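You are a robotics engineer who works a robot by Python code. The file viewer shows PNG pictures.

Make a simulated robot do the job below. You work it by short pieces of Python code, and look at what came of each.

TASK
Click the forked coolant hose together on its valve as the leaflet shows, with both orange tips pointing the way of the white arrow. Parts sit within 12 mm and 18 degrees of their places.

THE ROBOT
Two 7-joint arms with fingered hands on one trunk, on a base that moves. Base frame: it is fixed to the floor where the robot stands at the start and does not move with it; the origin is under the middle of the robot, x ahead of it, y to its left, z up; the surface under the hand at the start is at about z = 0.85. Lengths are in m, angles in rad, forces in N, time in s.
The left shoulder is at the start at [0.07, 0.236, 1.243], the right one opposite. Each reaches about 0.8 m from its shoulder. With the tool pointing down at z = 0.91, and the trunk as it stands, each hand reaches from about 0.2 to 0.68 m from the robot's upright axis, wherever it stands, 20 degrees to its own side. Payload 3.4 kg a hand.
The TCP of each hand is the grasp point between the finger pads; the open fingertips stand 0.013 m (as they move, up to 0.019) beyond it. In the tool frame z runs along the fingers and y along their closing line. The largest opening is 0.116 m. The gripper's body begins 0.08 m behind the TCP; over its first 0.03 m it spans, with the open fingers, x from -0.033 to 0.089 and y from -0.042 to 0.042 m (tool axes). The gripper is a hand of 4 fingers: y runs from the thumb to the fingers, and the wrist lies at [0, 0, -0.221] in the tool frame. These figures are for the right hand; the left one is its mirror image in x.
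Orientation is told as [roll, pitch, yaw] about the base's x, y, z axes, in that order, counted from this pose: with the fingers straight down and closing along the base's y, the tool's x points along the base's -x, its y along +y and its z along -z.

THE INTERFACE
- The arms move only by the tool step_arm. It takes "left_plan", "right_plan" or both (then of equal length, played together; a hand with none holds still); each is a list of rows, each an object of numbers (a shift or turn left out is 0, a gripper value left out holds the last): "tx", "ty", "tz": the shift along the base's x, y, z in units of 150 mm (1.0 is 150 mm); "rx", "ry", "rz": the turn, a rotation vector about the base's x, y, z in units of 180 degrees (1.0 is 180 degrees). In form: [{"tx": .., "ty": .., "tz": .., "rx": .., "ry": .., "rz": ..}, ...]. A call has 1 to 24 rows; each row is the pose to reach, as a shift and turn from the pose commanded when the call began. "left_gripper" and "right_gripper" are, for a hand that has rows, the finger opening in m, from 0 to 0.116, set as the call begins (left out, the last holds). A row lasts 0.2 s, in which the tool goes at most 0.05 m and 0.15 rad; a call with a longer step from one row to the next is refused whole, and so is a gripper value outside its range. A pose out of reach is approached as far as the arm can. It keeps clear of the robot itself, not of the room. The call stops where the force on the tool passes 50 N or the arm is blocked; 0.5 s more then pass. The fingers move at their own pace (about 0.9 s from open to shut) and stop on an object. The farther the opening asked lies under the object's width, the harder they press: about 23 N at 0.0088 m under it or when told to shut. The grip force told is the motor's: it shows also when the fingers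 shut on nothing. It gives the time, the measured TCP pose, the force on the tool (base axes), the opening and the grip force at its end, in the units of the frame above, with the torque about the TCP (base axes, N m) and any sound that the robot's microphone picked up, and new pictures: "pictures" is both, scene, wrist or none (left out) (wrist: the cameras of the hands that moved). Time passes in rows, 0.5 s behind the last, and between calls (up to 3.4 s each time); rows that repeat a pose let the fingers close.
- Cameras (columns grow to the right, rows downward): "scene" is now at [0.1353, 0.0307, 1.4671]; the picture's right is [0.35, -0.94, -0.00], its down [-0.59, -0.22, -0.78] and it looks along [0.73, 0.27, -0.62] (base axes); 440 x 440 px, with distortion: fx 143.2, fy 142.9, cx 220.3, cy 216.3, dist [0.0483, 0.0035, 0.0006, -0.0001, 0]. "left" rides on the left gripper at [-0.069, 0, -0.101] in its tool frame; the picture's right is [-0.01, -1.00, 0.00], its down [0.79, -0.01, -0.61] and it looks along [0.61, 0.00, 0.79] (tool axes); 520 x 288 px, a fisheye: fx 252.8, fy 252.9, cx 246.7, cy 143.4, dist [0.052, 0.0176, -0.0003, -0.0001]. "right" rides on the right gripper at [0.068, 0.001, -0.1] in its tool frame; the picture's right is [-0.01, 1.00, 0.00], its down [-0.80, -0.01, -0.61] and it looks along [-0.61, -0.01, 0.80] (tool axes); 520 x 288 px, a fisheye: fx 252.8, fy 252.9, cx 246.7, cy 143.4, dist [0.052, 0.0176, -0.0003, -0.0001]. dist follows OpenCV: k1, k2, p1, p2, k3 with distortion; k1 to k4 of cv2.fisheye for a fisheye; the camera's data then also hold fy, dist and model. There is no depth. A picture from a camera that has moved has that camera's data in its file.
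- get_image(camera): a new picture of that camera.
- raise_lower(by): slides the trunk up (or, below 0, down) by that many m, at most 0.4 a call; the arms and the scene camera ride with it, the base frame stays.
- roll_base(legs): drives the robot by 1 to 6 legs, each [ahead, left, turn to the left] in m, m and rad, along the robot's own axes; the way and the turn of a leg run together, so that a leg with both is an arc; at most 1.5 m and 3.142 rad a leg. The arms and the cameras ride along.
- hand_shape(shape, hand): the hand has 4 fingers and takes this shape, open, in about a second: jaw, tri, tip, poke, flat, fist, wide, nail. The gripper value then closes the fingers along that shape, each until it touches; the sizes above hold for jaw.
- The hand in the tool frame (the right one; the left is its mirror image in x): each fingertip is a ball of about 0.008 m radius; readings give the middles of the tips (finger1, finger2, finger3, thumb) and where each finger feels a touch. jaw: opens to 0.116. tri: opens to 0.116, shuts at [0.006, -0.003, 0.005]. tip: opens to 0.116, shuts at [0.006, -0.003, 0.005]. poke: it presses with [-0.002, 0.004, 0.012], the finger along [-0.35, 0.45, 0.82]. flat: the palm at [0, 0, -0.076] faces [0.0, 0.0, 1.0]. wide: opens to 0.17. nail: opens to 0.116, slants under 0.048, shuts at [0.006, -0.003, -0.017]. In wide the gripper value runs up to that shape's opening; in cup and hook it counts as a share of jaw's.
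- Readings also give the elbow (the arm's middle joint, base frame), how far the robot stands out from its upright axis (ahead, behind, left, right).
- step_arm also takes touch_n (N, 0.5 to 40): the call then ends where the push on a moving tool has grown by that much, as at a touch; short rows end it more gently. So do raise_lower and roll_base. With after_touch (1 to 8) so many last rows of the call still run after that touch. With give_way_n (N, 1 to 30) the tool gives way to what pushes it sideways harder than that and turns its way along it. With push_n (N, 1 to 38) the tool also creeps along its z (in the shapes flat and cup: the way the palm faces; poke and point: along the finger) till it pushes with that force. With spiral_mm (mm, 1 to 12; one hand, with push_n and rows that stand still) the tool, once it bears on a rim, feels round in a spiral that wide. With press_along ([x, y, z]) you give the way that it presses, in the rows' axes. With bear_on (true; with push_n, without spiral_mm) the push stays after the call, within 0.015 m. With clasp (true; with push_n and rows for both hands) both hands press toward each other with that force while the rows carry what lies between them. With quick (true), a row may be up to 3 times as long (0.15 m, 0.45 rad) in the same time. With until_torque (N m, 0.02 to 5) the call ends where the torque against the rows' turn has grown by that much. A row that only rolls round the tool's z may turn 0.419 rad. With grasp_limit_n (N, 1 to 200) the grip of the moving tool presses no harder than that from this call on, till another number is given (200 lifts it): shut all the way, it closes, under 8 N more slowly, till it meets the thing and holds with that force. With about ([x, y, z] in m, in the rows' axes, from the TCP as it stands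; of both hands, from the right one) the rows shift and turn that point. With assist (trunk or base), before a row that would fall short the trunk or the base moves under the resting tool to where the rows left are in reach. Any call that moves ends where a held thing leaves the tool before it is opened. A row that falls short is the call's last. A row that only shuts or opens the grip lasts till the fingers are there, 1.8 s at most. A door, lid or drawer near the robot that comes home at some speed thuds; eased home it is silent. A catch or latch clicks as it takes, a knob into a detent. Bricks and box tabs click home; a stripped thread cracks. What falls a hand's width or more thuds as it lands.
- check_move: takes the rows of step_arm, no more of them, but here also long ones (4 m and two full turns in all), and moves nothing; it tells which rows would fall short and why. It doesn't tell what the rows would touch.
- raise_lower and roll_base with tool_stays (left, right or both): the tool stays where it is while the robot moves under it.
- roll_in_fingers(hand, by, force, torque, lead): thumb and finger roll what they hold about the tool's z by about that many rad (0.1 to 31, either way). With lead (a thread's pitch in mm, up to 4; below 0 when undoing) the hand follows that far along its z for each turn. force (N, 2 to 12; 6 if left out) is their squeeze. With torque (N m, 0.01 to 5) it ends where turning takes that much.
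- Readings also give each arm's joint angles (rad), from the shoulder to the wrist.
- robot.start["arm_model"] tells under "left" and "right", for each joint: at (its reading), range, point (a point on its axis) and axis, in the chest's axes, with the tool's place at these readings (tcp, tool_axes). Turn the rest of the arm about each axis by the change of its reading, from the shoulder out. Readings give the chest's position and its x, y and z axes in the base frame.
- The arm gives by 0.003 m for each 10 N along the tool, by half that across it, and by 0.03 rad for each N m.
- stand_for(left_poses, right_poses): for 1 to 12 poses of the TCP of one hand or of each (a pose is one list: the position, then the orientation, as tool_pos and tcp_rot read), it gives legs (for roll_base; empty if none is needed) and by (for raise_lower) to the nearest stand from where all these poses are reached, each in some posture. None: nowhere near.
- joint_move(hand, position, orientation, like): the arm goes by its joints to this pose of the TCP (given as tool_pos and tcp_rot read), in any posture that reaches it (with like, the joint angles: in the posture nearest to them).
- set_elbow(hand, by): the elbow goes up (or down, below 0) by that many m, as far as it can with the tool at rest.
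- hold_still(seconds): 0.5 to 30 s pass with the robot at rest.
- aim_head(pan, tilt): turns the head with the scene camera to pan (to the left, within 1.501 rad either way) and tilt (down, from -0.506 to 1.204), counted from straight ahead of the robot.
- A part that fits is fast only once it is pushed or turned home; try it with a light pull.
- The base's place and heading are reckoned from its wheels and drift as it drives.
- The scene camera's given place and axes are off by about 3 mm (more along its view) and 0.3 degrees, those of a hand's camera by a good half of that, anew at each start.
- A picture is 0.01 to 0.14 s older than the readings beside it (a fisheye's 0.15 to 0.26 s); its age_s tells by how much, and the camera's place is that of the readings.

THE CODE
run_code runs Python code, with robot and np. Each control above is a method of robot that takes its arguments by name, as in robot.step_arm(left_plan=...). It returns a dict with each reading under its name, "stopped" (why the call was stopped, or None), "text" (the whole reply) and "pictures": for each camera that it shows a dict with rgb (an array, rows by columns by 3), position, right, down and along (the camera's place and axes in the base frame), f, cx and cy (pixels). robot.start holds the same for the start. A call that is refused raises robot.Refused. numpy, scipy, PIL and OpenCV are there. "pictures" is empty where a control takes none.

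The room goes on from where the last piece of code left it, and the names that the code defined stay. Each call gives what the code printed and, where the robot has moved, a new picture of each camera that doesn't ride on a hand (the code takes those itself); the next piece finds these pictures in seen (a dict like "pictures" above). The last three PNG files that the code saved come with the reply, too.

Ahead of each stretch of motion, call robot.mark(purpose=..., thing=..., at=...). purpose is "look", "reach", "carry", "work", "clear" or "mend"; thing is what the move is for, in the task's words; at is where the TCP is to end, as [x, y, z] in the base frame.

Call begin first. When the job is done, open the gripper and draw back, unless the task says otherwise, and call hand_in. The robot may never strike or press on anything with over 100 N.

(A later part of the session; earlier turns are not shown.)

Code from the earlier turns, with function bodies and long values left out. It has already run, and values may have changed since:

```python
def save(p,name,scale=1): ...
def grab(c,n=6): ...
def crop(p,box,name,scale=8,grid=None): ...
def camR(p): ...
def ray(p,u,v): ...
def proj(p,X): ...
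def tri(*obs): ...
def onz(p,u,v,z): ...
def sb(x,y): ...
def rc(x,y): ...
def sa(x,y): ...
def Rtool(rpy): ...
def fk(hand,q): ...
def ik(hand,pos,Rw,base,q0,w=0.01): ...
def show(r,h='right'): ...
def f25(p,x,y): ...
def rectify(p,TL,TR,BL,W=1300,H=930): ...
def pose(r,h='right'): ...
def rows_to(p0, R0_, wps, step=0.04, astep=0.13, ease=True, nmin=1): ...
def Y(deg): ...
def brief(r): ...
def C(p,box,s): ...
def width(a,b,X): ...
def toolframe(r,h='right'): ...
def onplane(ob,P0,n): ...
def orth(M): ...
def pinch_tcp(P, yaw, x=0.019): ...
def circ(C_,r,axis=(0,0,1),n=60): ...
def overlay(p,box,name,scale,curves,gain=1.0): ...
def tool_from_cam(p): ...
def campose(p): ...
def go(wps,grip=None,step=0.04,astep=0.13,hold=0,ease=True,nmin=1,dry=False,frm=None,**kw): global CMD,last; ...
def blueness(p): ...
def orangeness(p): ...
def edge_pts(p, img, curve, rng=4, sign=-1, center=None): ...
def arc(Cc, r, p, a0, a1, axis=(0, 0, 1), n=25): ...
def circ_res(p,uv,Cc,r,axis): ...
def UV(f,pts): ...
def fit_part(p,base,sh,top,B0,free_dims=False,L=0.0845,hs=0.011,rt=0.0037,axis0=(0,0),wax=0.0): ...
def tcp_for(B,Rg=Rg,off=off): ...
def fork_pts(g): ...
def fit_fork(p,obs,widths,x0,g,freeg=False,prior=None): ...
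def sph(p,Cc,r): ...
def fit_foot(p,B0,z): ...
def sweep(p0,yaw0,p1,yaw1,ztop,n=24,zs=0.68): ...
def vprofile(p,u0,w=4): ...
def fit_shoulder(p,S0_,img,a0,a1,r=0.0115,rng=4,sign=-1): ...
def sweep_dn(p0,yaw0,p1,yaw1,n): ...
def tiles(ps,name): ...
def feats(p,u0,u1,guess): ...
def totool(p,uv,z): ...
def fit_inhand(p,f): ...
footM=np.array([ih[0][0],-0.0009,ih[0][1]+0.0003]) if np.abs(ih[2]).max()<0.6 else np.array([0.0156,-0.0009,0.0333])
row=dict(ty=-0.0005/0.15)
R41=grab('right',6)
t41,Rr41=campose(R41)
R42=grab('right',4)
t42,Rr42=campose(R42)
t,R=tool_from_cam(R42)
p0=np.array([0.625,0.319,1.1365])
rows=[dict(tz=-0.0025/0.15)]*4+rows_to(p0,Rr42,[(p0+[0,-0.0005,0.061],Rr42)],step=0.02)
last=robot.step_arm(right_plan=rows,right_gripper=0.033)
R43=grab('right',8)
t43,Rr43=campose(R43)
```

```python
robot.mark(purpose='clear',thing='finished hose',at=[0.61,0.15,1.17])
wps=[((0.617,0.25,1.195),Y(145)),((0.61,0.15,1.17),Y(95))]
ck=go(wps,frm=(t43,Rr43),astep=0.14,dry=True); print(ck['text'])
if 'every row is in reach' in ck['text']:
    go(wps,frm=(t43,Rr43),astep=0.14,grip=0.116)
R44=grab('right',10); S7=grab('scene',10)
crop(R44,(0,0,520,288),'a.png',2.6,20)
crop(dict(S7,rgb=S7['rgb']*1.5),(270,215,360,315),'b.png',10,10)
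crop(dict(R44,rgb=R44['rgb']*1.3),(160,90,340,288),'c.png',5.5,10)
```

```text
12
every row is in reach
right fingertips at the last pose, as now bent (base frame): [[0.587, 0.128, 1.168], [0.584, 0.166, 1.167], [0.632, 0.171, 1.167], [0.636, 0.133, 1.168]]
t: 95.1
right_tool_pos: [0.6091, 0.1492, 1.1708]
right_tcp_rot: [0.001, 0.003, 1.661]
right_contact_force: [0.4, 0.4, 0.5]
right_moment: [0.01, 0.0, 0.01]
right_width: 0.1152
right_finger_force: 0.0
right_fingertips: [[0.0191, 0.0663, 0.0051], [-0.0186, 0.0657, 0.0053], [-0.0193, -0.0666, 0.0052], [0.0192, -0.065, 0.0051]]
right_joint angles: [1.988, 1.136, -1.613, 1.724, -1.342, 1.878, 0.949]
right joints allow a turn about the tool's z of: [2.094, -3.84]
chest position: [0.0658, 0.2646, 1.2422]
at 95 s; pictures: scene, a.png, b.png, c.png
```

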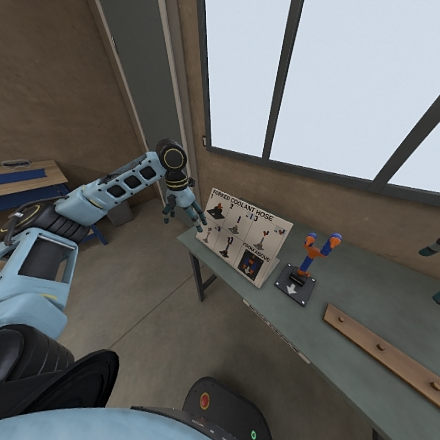

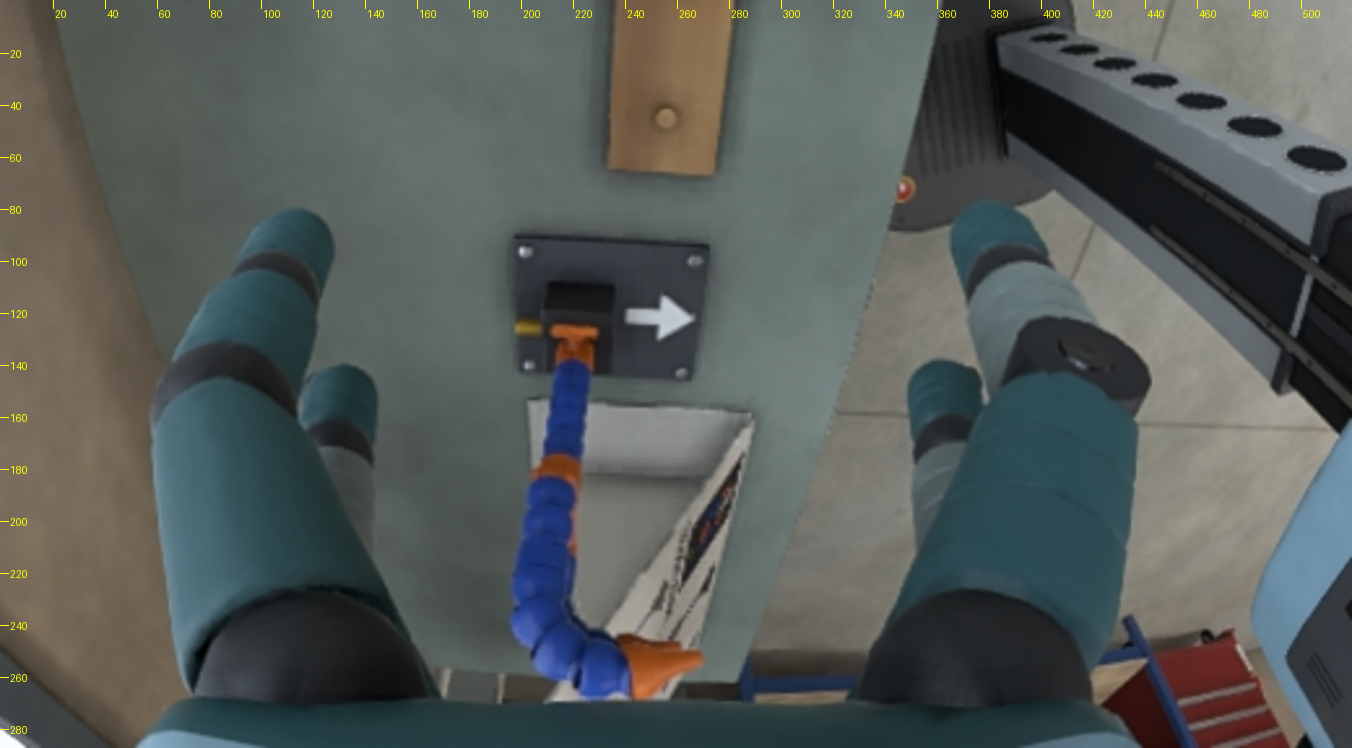

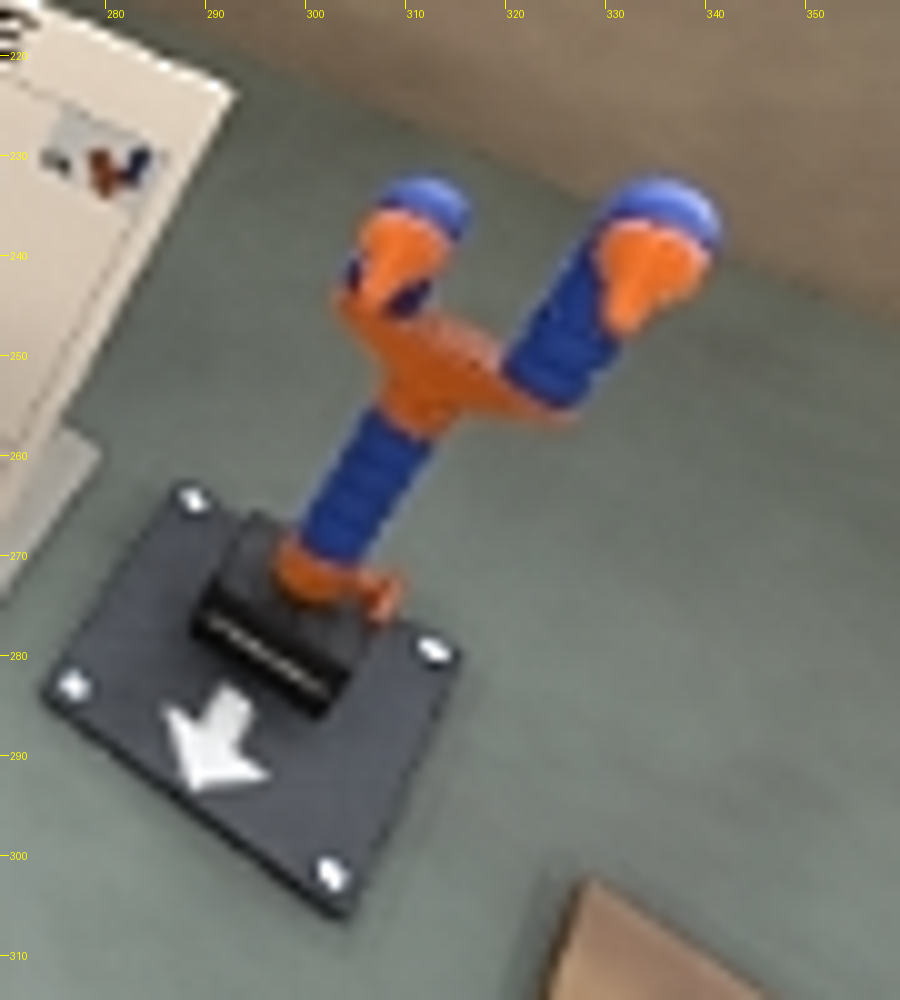

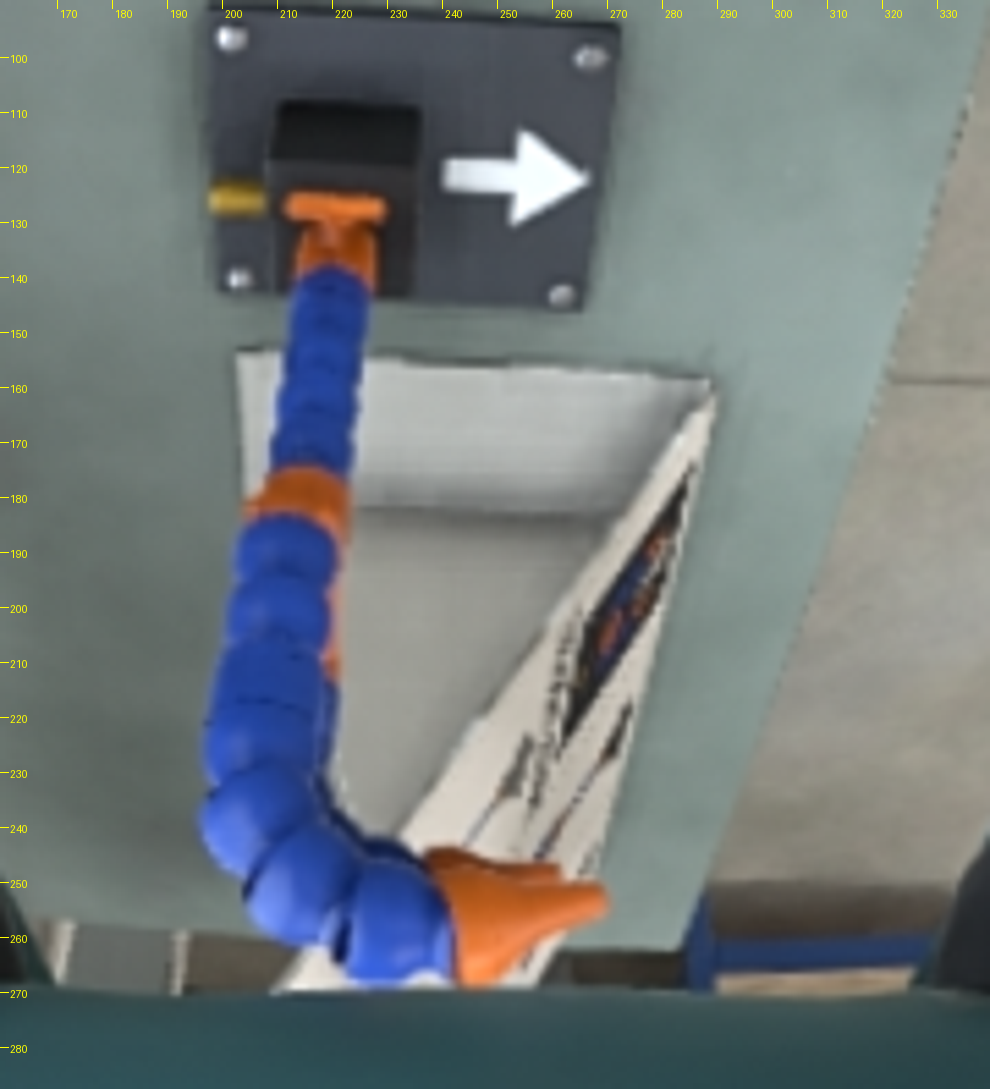

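```python
r44=C(R44,(160,90),5.5); r43f=C(R43,(0,0),2.6); s7=C(S7,(270,215),10)
a=onz(*r44(443,174),0.8604); b=onz(*r44(590,180),0.8604); print('arrow',np.degrees(np.arctan2(*(b-a)[1::-1]))%360)
for n,obs,S_ in [('long',(r44(602,903),r43f(641,389),s7(622,318)),np.array([0.639,0.3197,1.0985])),('short',(r44(556,872),r43f(490,325),s7(374,295)),np.array([0.6387,0.3695,1.0635]))]:
    X,e=tri(*obs); d=X-S_; print(n,X,e,'dir',np.degrees(np.arctan2(d[1],d[0]))%360,'radial',np.hypot(*d[:2]),'h',d[2])
print('leaflet corner now',tri(s7(236,94),r43f(252,148)))
```

```text
arrow 181.96316886376778
long [0.5742 0.3158 1.1488] [1.4, 3.3, 2.9] dir 183.42341684775695 radial 0.06488050964754256 h 0.05025067958885976
short [0.5754 0.3659 1.1146] [2.1, 2.9, 2.1] dir 183.23677326079923 radial 0.06339751046907549 h 0.05109528131234198
leaflet corner now (array([0.6408, 0.4347, 1.1162]), [1.8, 1.8])
at 95 s; pictures: none, as the robot has not moved
```

Request:
hand_in()

```text
Handed in.
```

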